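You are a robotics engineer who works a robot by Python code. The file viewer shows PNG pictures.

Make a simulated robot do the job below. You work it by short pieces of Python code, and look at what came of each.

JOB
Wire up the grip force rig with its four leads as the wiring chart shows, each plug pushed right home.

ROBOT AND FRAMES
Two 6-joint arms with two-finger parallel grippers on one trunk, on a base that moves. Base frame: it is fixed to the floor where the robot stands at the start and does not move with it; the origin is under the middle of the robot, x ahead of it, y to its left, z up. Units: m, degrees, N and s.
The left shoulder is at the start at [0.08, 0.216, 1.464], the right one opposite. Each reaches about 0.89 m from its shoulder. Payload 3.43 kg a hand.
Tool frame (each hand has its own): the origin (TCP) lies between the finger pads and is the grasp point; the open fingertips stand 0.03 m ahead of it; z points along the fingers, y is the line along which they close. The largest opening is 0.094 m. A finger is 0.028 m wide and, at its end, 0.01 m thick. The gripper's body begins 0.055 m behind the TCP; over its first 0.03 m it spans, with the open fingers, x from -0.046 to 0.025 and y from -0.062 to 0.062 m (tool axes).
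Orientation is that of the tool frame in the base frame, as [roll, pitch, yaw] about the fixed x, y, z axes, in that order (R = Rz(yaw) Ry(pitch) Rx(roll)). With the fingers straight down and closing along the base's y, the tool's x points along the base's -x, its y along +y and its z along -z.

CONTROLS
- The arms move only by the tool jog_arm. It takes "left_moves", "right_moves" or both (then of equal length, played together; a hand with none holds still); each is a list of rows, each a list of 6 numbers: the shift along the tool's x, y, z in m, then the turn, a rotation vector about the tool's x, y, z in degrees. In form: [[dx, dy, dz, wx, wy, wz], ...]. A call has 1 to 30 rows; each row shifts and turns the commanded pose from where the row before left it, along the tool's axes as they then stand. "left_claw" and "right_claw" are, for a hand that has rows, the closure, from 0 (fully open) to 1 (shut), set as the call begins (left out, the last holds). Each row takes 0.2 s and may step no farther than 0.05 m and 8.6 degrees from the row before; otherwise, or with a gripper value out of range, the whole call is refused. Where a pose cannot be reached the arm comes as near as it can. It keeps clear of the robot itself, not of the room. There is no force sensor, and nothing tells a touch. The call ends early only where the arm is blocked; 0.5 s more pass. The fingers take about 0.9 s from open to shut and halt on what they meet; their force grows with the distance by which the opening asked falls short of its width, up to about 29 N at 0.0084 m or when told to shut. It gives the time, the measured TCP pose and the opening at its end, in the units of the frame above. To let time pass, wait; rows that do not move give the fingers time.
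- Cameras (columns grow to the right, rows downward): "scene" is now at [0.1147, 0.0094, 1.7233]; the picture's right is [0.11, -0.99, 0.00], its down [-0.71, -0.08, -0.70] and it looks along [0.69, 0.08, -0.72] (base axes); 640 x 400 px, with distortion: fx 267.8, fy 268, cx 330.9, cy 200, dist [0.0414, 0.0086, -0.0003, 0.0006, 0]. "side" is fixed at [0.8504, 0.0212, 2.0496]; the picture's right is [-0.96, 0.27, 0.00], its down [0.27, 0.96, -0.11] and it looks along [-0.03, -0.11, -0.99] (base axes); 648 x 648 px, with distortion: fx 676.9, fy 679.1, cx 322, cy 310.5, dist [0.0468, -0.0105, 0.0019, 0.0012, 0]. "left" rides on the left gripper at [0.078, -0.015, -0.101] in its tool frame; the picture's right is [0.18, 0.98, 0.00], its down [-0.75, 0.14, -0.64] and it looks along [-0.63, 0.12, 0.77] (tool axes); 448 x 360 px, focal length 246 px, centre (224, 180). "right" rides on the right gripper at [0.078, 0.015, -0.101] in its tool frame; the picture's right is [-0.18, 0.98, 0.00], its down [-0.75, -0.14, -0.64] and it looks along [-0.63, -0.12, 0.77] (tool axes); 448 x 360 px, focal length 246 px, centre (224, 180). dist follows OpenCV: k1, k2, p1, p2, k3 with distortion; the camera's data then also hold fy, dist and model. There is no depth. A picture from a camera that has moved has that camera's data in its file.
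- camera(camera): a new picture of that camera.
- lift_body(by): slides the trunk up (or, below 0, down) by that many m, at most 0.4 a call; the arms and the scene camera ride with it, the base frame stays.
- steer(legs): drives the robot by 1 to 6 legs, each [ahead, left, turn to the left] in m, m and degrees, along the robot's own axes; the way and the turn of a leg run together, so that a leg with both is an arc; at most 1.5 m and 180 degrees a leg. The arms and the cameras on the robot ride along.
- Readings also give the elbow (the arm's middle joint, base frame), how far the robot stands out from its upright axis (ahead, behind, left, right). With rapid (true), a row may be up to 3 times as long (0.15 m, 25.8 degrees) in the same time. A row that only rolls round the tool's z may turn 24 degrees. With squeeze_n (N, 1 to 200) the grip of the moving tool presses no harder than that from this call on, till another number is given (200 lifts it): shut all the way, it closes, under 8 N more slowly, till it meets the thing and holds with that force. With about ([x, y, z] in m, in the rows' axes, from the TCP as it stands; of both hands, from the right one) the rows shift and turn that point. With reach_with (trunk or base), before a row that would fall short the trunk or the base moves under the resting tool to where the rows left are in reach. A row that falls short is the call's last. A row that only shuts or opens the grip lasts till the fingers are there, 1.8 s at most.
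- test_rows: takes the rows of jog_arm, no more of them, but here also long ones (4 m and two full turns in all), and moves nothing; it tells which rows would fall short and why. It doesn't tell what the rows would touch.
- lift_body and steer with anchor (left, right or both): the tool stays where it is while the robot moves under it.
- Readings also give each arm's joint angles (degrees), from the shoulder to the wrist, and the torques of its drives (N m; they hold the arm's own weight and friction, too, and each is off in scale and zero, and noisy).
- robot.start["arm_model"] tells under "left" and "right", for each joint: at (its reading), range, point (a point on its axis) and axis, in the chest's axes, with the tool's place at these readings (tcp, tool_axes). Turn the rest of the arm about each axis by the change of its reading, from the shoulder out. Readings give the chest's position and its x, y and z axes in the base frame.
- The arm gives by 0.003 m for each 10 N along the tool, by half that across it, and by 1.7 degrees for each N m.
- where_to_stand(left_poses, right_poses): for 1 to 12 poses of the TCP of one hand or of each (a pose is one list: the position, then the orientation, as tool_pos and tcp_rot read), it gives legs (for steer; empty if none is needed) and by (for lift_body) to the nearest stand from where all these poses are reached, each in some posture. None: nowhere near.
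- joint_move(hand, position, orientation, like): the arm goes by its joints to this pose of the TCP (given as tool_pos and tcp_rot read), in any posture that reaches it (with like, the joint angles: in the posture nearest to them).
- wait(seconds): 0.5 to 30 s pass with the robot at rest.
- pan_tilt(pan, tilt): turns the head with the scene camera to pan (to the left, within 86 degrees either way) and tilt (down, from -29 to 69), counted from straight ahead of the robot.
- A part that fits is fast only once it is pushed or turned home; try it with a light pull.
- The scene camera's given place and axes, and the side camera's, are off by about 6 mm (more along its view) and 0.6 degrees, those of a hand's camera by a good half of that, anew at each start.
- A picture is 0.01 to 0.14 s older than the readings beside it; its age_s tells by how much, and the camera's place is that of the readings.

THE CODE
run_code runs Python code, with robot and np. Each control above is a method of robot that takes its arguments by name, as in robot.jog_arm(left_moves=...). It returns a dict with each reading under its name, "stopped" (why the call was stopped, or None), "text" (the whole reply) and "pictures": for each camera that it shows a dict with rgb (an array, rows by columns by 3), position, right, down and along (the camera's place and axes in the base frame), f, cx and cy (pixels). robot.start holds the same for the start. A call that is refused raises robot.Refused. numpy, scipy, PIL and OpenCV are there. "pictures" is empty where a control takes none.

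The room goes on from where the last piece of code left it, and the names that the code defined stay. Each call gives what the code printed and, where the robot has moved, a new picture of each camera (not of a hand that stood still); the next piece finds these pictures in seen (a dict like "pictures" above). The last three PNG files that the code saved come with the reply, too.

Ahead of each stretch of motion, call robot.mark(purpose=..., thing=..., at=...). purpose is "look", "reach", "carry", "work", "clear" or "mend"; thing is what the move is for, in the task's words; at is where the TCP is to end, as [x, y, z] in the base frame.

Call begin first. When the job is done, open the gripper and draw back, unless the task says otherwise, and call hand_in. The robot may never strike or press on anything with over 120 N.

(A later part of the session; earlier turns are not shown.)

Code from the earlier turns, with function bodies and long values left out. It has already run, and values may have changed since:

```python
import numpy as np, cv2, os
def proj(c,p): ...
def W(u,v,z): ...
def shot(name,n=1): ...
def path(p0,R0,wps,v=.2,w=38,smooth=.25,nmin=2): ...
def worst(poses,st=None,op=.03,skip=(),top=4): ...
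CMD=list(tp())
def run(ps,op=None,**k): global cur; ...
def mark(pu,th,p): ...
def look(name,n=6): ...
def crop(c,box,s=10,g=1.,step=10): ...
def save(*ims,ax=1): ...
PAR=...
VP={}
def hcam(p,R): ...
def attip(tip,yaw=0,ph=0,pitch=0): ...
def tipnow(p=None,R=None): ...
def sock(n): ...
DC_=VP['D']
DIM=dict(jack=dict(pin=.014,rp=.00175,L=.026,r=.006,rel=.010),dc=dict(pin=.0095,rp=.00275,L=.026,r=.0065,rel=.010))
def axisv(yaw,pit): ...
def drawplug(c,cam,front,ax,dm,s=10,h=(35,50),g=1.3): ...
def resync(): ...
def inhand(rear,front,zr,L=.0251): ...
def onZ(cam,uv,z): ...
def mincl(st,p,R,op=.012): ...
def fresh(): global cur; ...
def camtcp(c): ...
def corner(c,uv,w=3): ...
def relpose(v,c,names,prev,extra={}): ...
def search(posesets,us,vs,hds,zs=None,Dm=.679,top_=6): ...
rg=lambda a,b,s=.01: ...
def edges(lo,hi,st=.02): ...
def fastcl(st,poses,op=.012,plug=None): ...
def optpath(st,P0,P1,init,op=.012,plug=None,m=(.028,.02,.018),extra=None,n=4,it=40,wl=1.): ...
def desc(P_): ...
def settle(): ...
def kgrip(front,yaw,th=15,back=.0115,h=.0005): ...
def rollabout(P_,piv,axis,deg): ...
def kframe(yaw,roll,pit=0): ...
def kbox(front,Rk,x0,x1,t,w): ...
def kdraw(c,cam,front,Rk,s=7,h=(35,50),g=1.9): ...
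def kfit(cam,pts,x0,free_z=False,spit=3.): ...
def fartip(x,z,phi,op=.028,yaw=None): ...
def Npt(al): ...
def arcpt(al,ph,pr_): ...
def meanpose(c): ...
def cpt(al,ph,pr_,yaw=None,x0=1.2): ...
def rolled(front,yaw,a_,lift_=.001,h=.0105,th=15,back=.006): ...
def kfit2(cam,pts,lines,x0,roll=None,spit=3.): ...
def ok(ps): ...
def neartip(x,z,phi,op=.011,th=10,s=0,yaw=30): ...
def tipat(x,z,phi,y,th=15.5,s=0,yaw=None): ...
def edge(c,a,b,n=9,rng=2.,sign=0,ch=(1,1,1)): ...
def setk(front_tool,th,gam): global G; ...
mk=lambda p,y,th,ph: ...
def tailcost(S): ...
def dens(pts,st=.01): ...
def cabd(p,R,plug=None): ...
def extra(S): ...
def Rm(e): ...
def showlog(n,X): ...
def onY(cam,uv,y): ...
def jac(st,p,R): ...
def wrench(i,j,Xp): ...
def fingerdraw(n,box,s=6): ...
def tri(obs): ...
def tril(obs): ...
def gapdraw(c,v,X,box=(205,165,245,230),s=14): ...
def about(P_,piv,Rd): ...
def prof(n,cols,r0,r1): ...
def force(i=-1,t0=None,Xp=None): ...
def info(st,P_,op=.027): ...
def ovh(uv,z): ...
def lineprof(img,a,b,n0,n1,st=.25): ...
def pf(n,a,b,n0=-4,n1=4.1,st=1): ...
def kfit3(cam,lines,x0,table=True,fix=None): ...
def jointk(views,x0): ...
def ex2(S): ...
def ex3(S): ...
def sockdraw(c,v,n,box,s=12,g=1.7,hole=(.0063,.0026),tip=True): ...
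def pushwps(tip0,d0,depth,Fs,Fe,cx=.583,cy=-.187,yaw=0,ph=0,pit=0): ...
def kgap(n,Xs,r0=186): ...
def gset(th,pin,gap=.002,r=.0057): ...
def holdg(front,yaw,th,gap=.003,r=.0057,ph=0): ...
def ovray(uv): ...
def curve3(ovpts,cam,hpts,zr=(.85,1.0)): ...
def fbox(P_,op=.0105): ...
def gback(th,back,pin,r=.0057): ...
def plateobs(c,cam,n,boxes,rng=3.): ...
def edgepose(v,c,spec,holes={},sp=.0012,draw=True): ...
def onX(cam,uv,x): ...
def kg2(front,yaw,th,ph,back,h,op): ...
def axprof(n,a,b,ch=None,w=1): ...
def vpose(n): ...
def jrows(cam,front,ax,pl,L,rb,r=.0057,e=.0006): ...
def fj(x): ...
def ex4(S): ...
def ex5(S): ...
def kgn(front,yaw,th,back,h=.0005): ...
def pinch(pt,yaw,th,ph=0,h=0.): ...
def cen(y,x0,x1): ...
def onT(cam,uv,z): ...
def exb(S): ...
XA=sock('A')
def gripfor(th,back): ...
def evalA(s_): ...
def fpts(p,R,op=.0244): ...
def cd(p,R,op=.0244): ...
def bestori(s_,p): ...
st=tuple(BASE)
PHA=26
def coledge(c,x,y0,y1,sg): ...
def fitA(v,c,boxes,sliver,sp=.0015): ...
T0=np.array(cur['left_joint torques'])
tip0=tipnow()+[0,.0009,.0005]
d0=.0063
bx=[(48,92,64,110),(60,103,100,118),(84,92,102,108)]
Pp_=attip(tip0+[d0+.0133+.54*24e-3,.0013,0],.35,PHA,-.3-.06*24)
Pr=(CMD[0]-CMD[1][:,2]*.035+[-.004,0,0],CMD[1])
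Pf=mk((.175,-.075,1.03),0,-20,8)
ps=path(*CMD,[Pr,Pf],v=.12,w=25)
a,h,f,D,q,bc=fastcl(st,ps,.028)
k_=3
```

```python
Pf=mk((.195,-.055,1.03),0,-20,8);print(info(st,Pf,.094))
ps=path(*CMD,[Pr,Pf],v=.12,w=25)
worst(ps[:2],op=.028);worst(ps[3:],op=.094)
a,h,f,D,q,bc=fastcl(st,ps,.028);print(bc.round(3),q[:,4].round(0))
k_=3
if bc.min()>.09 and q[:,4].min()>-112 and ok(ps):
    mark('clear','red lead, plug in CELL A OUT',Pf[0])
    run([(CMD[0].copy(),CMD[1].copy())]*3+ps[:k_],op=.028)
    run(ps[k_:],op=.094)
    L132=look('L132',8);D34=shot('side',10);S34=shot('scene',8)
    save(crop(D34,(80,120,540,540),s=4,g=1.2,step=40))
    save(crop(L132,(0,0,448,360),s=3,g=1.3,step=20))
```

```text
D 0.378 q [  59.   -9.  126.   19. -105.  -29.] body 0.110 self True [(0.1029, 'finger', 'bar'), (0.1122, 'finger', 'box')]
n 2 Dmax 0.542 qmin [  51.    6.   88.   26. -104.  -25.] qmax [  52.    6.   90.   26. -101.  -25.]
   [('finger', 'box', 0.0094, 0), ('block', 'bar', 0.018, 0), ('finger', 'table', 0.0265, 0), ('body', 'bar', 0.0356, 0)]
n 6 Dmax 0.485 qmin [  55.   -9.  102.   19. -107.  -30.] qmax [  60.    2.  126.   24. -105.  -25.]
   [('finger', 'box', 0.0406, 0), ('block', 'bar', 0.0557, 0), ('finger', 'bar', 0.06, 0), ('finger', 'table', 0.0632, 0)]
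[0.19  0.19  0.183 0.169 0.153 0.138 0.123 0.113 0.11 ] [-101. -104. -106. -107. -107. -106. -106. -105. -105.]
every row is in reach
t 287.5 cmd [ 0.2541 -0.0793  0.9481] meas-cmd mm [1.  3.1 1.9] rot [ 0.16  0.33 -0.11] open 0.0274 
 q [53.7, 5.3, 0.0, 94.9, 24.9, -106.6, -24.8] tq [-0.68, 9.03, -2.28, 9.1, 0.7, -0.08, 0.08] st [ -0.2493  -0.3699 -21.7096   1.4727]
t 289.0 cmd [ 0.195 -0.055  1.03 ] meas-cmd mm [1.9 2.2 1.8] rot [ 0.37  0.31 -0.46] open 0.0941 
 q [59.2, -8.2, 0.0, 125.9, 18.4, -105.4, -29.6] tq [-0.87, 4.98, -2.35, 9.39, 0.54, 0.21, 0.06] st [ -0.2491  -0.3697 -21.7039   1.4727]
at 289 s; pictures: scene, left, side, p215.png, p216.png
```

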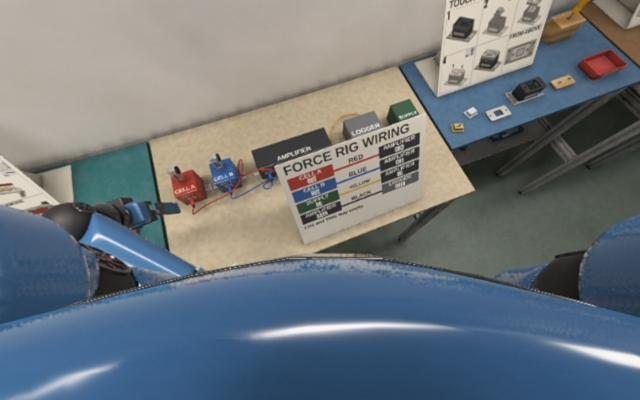

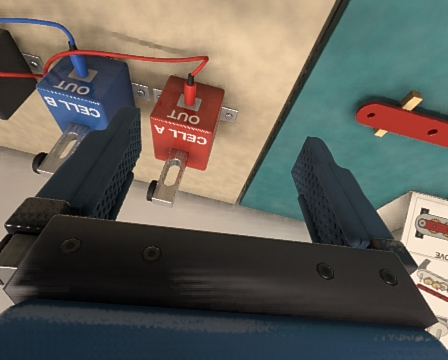

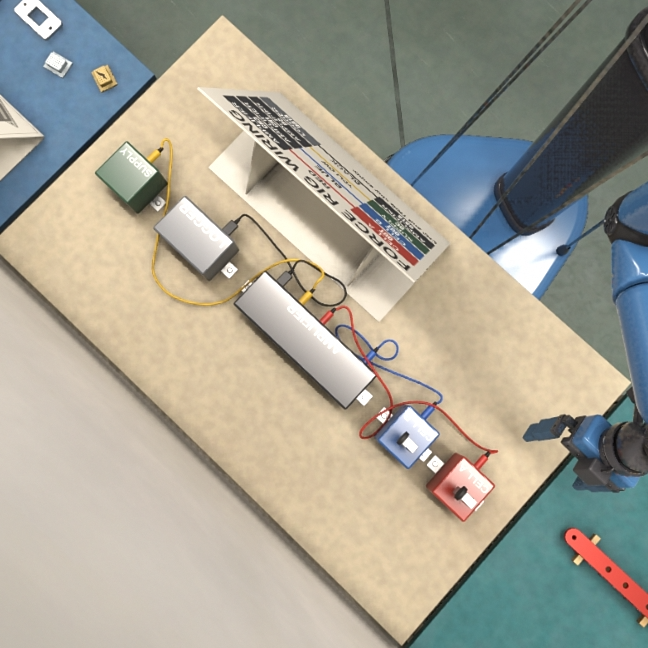

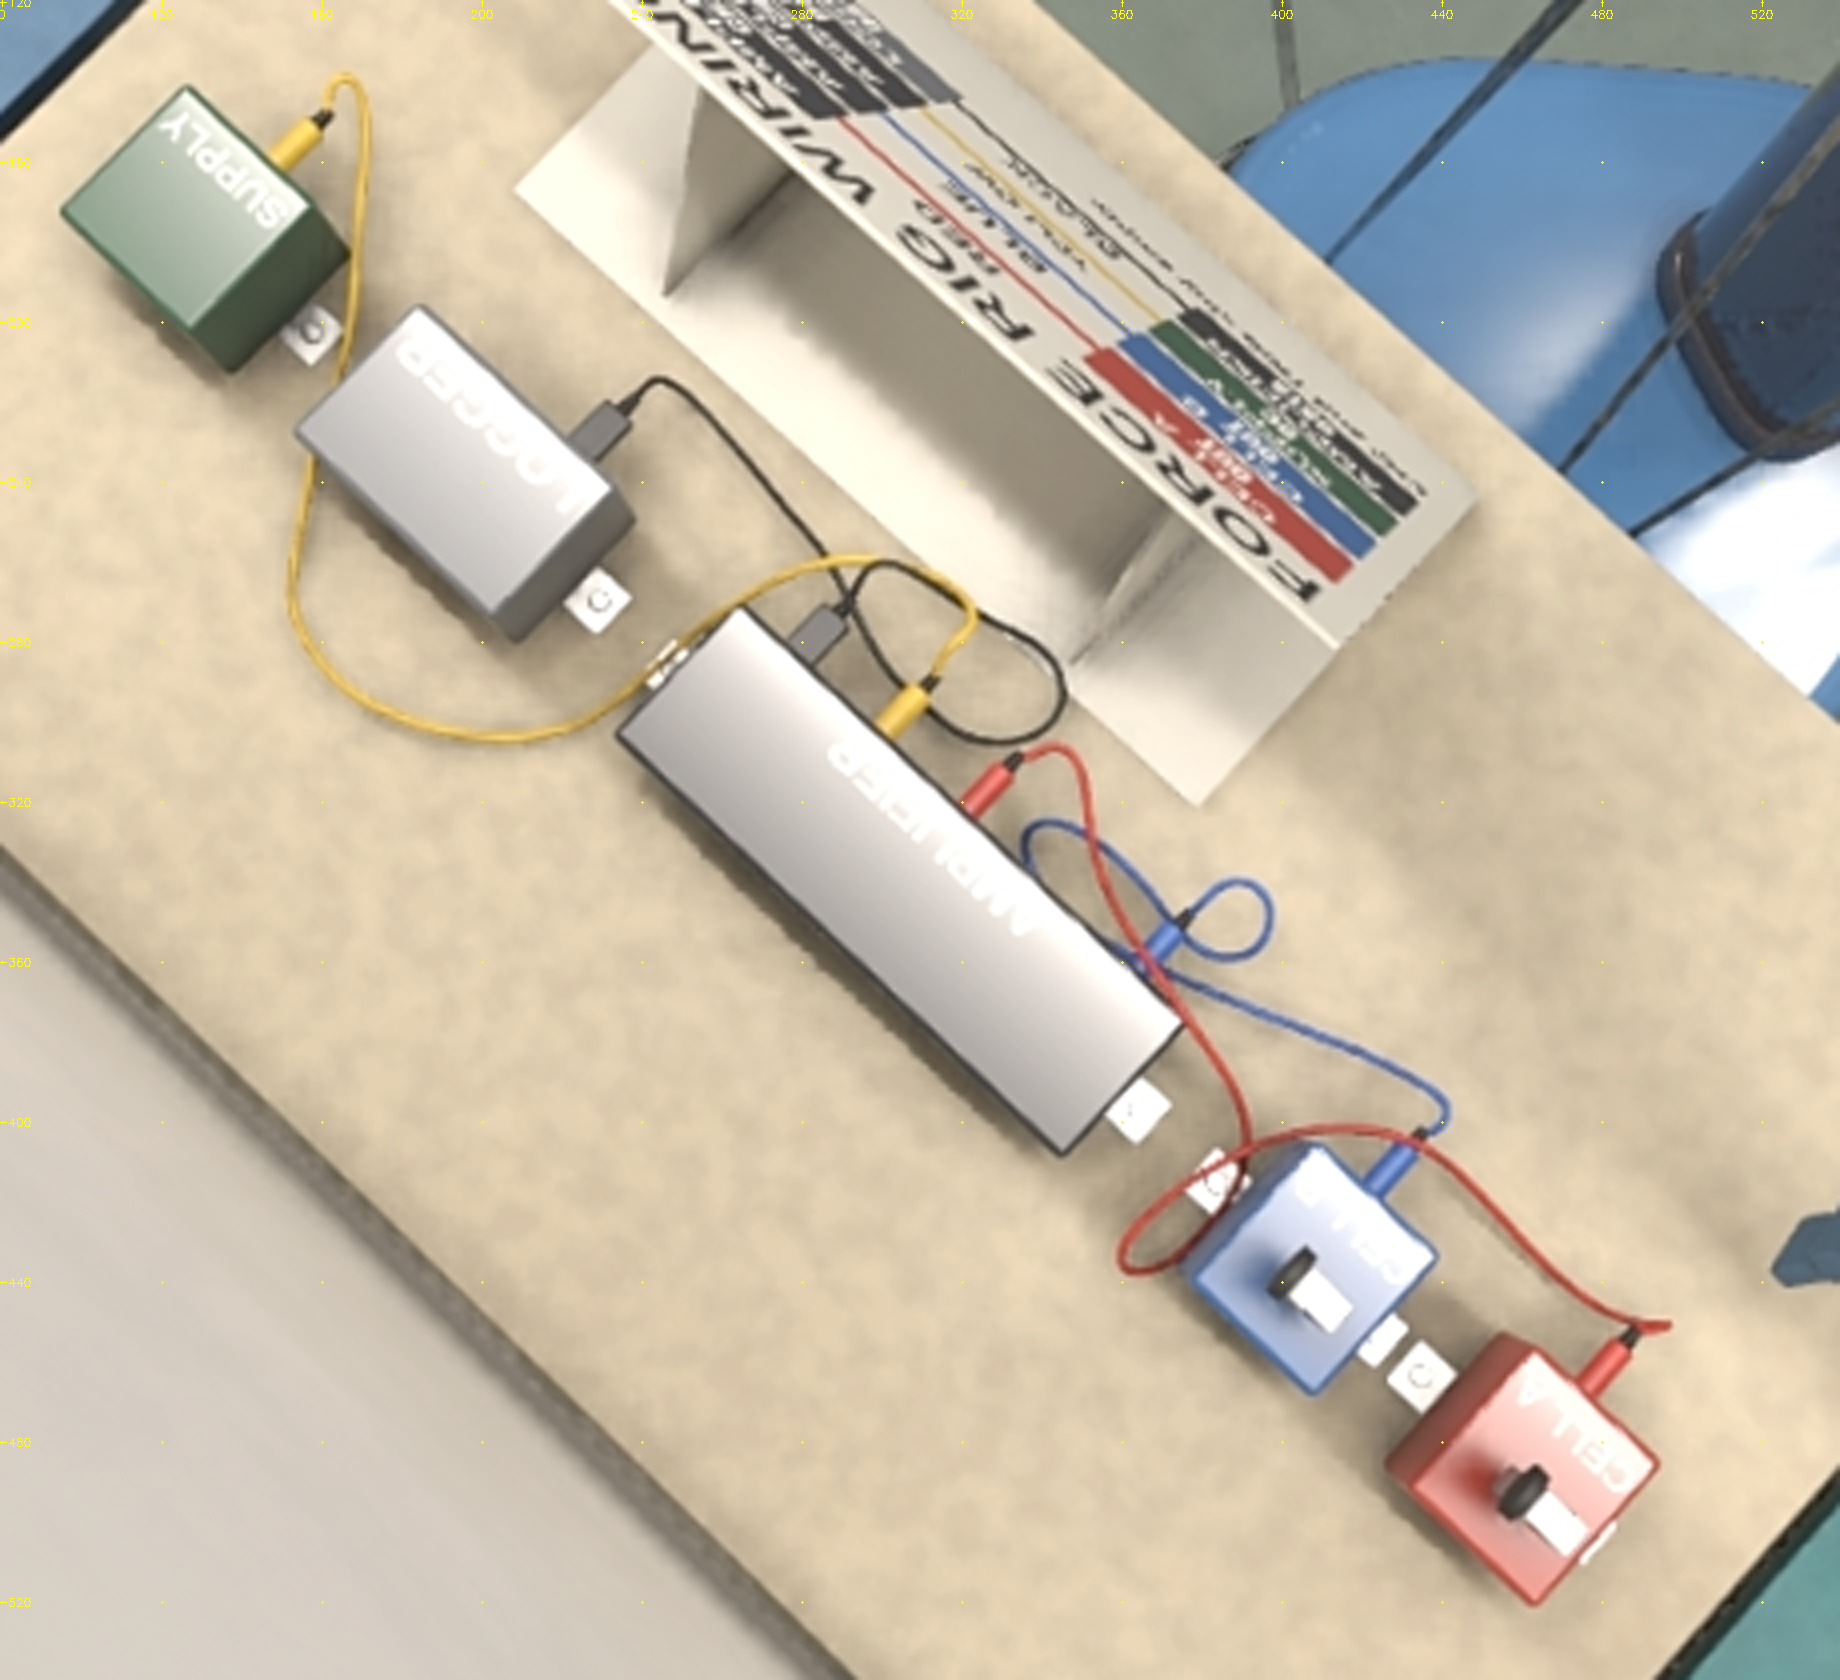

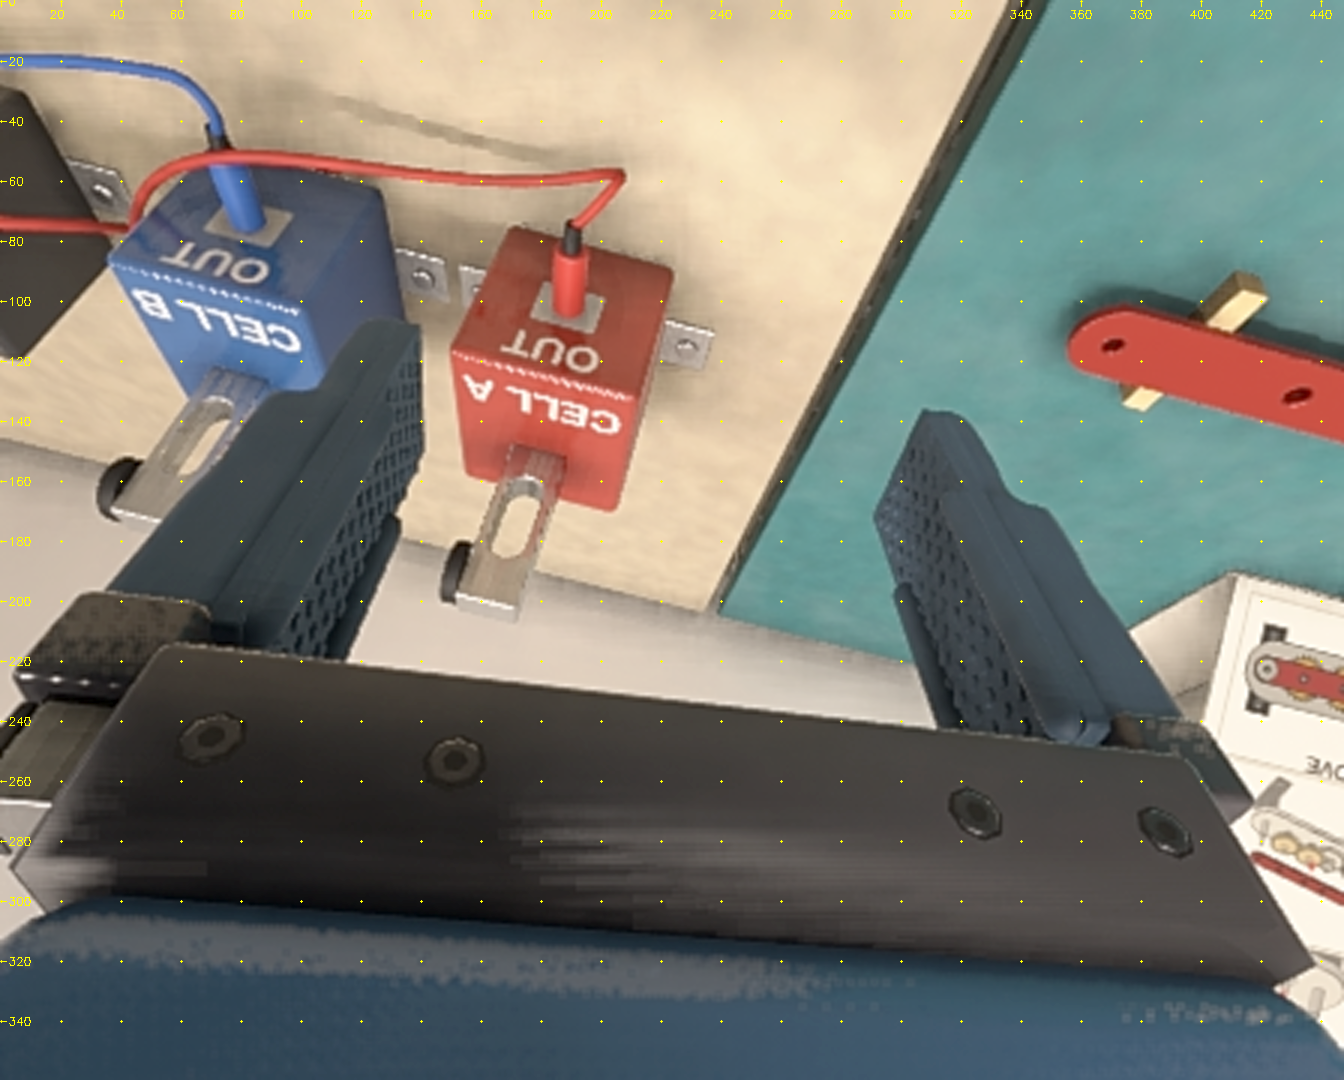

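```python
S34=shot('scene',24)
save(crop(S34,(270,105,435,250),s=9,g=1.0,step=500))
ims=[]
vs=dict(A=XA[1],B=sock('B')[1],CH1=sock('CH1')[1],CH3=sock('CH3')[1],DC=sock('DC')[1],DATA=sock('DATA')[1],LOG=PAR['vl1'],SUP=PAR['vsup'])
for n,v in vs.items():
    c0=np.round(proj(DC_,W(.272,v,.8901))).astype(int);box=(c0[0]-18,c0[1]-18,c0[0]+18,c0[1]+18);im=crop(D34,box,12,1.2,500)
    for u,col in((.2654,(255,0,255)),):
        q=[(proj(DC_,W(u,v+s*.011,.8901))-box[:2]+.5)*12 for s in(-1,1)];cv2.line(im,tuple(map(int,q[0])),tuple(map(int,q[1])),col,1)
    cv2.putText(im,n,(8,28),0,.9,(0,0,0),2);ims.append(im)
save(np.concatenate(ims[:4],1),np.concatenate(ims[4:],1),ax=0)
s0=robot.start['pictures']['side']['rgb']
save(cv2.resize(s0,None,fx=1.5,fy=1.5),cv2.resize(D34['rgb'],None,fx=1.5,fy=1.5))
```

```text
at 289 s; pictures: p217.png, p218.png, p219.png
```

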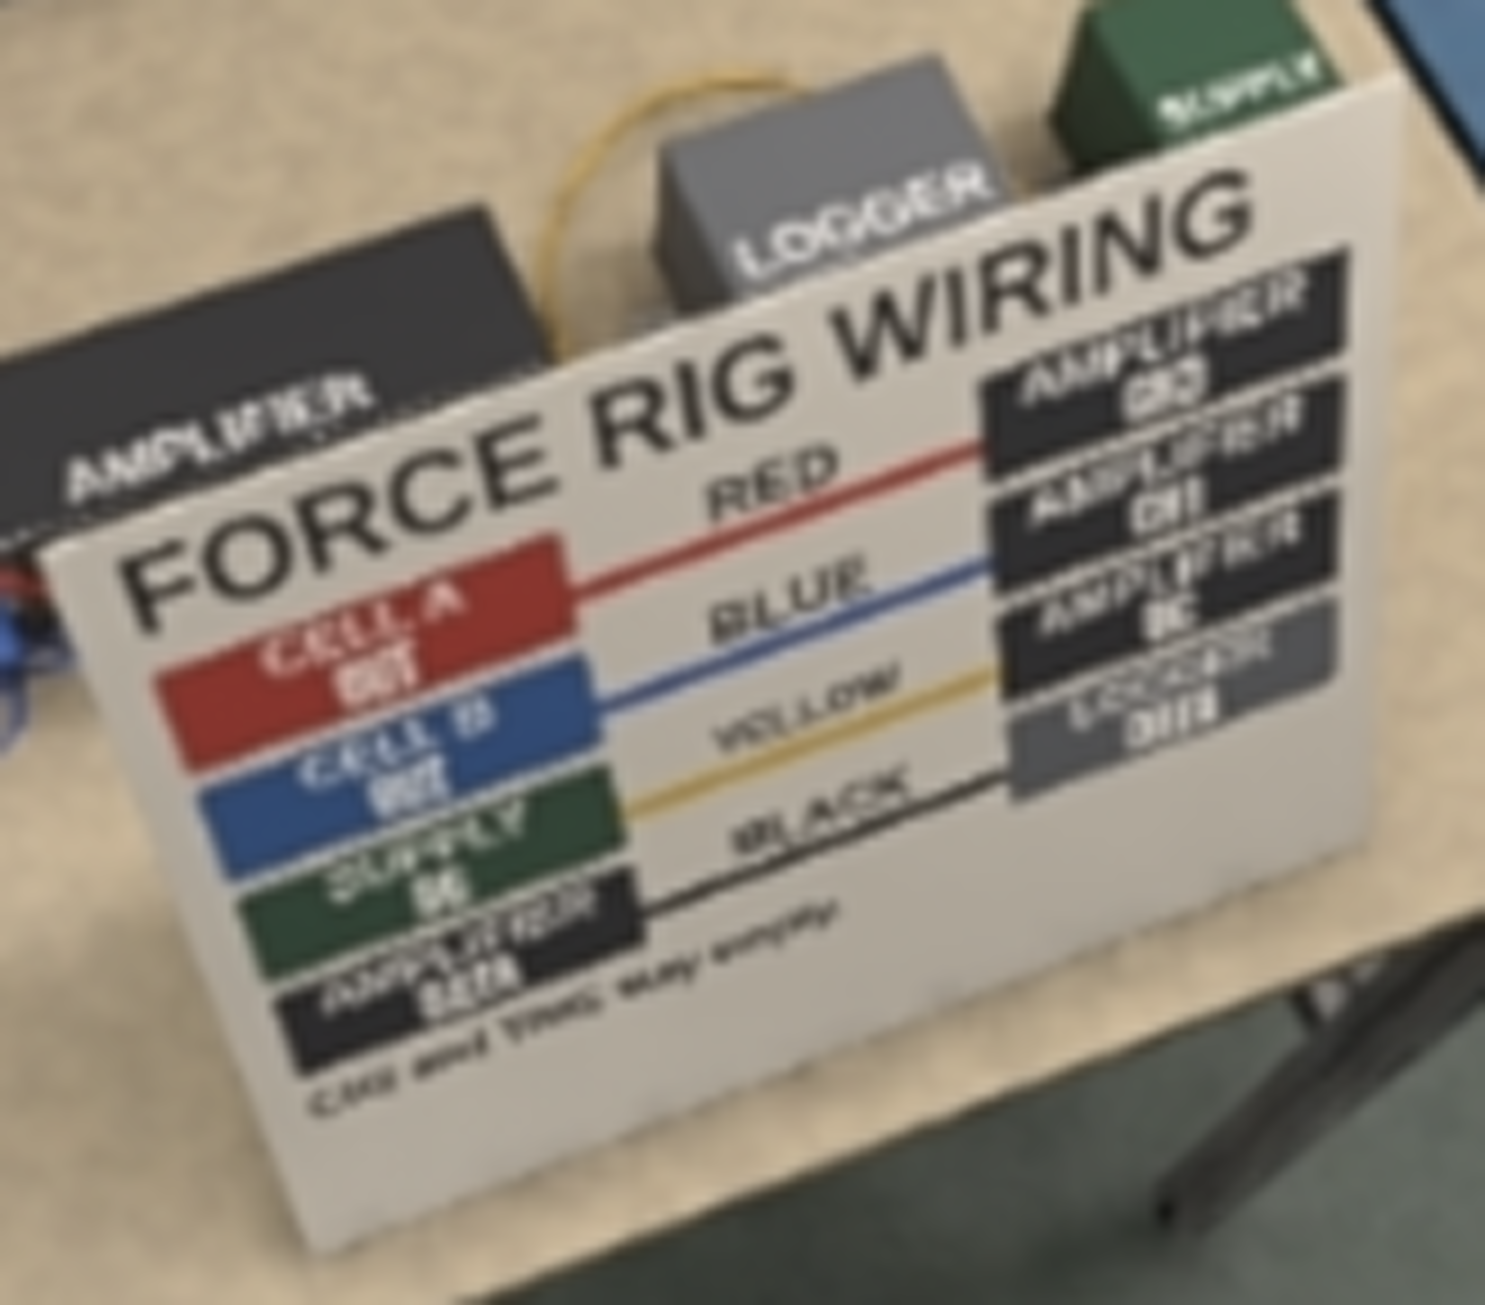

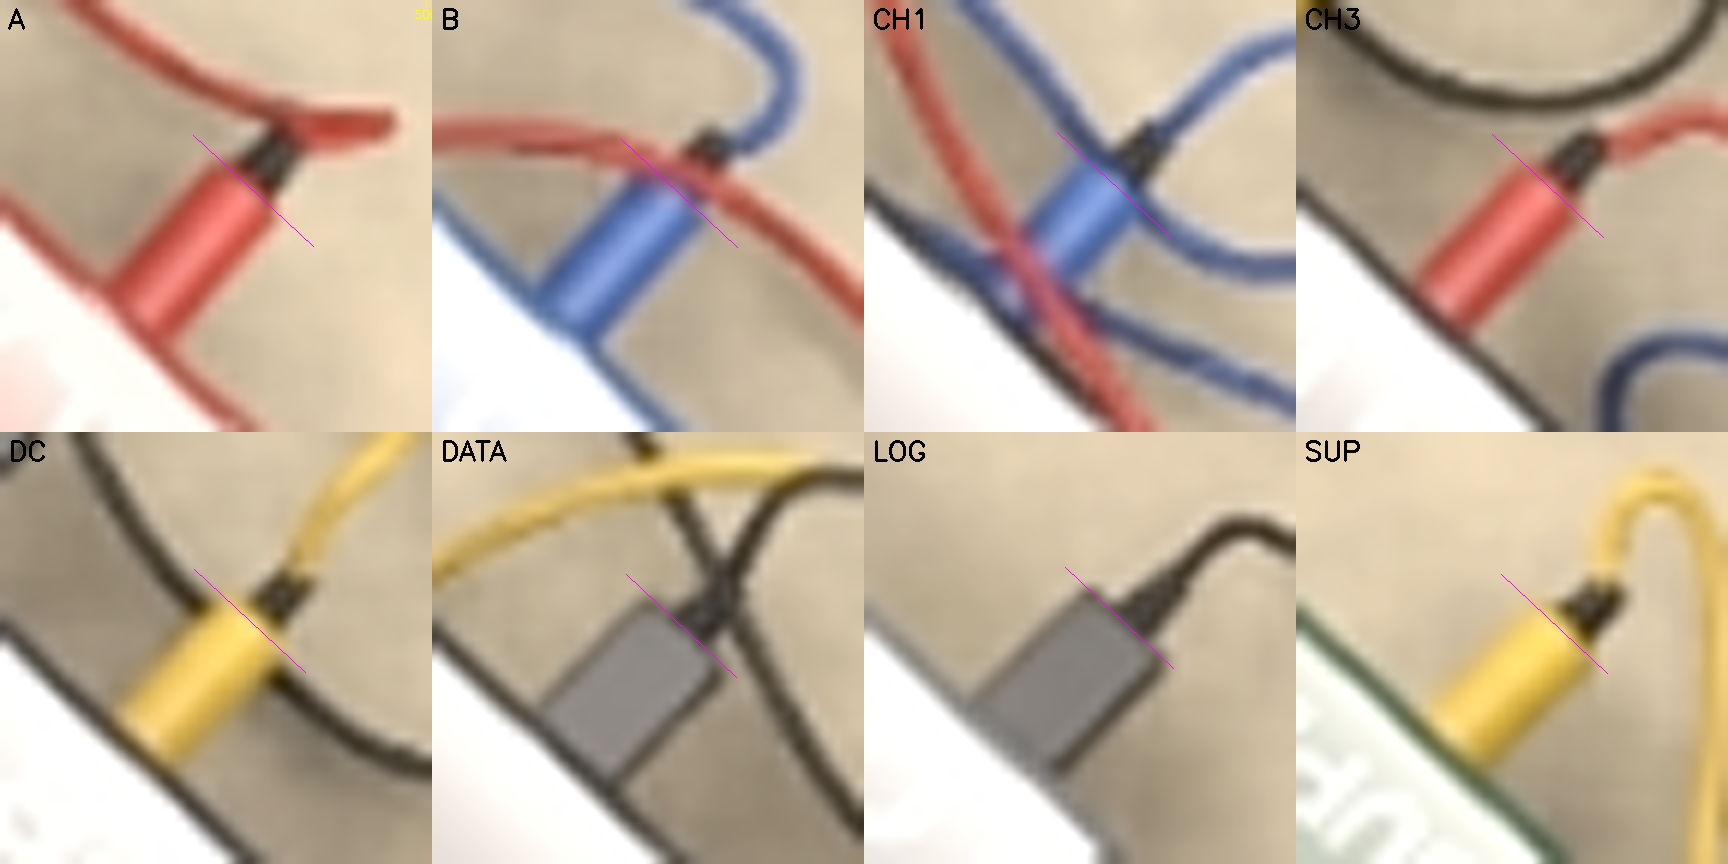

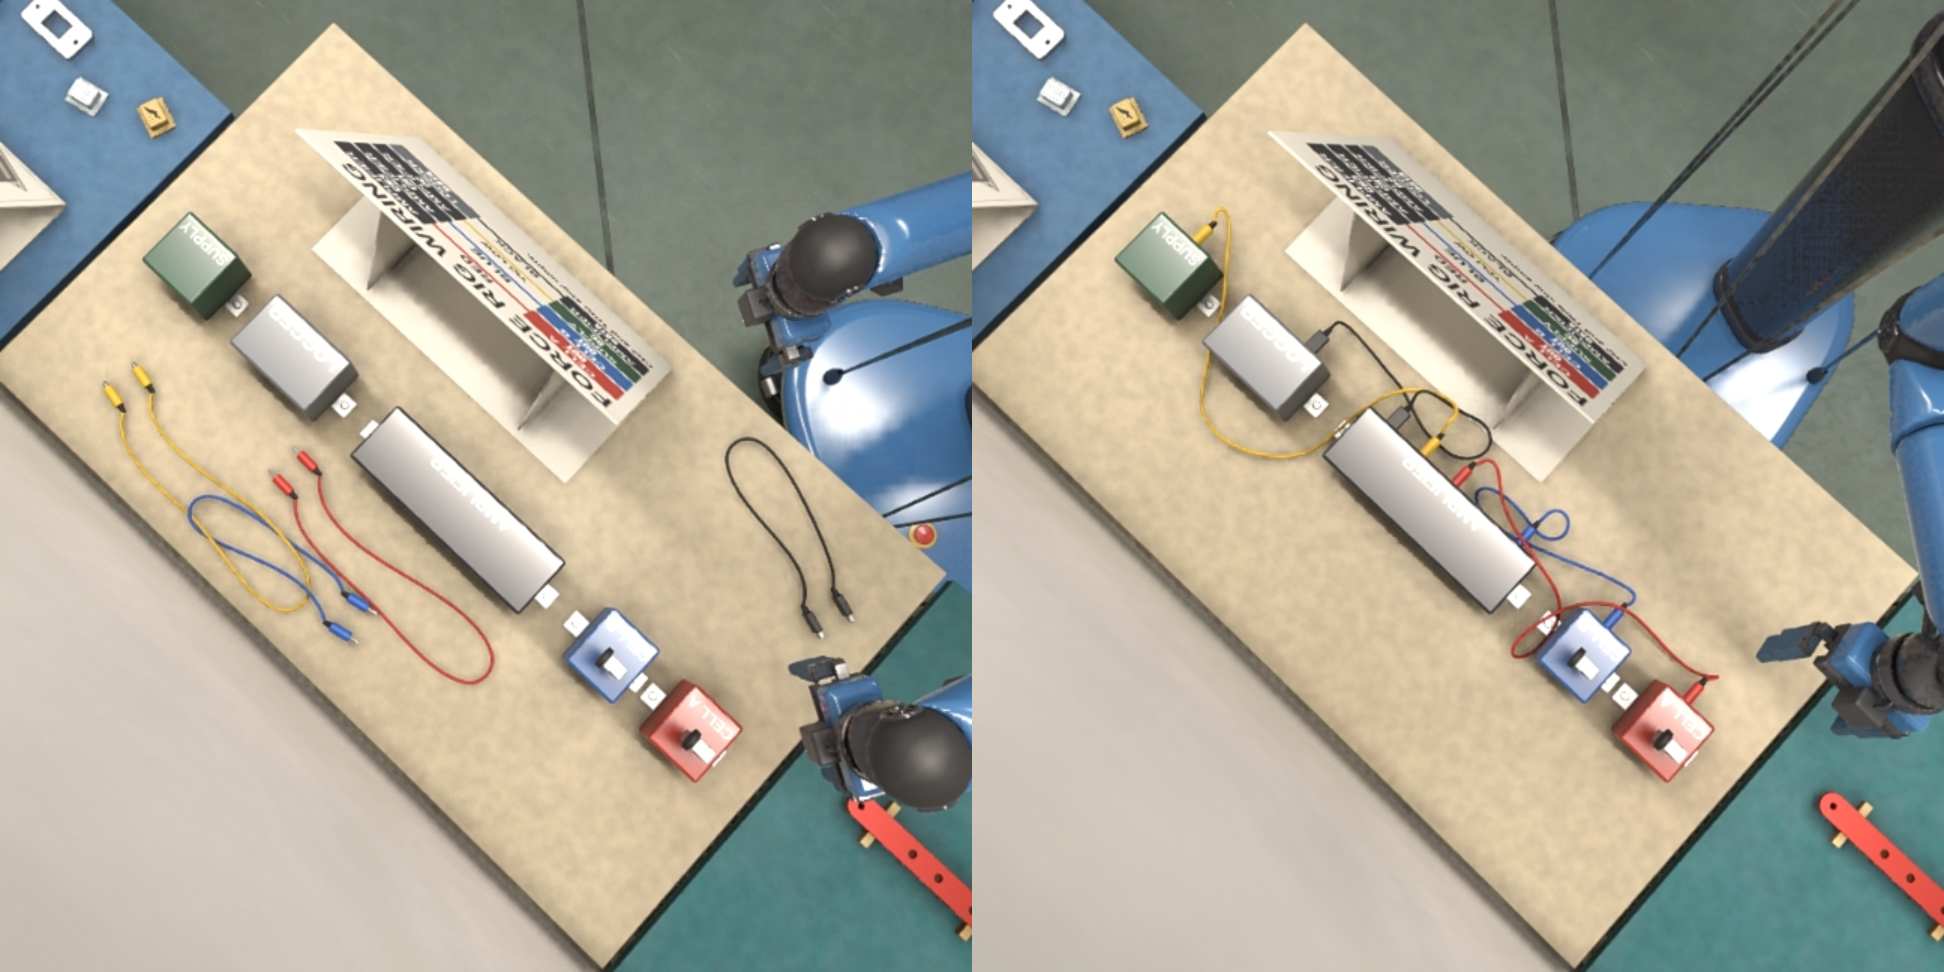

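Request:
hand_in()

```text
Handed in.
```

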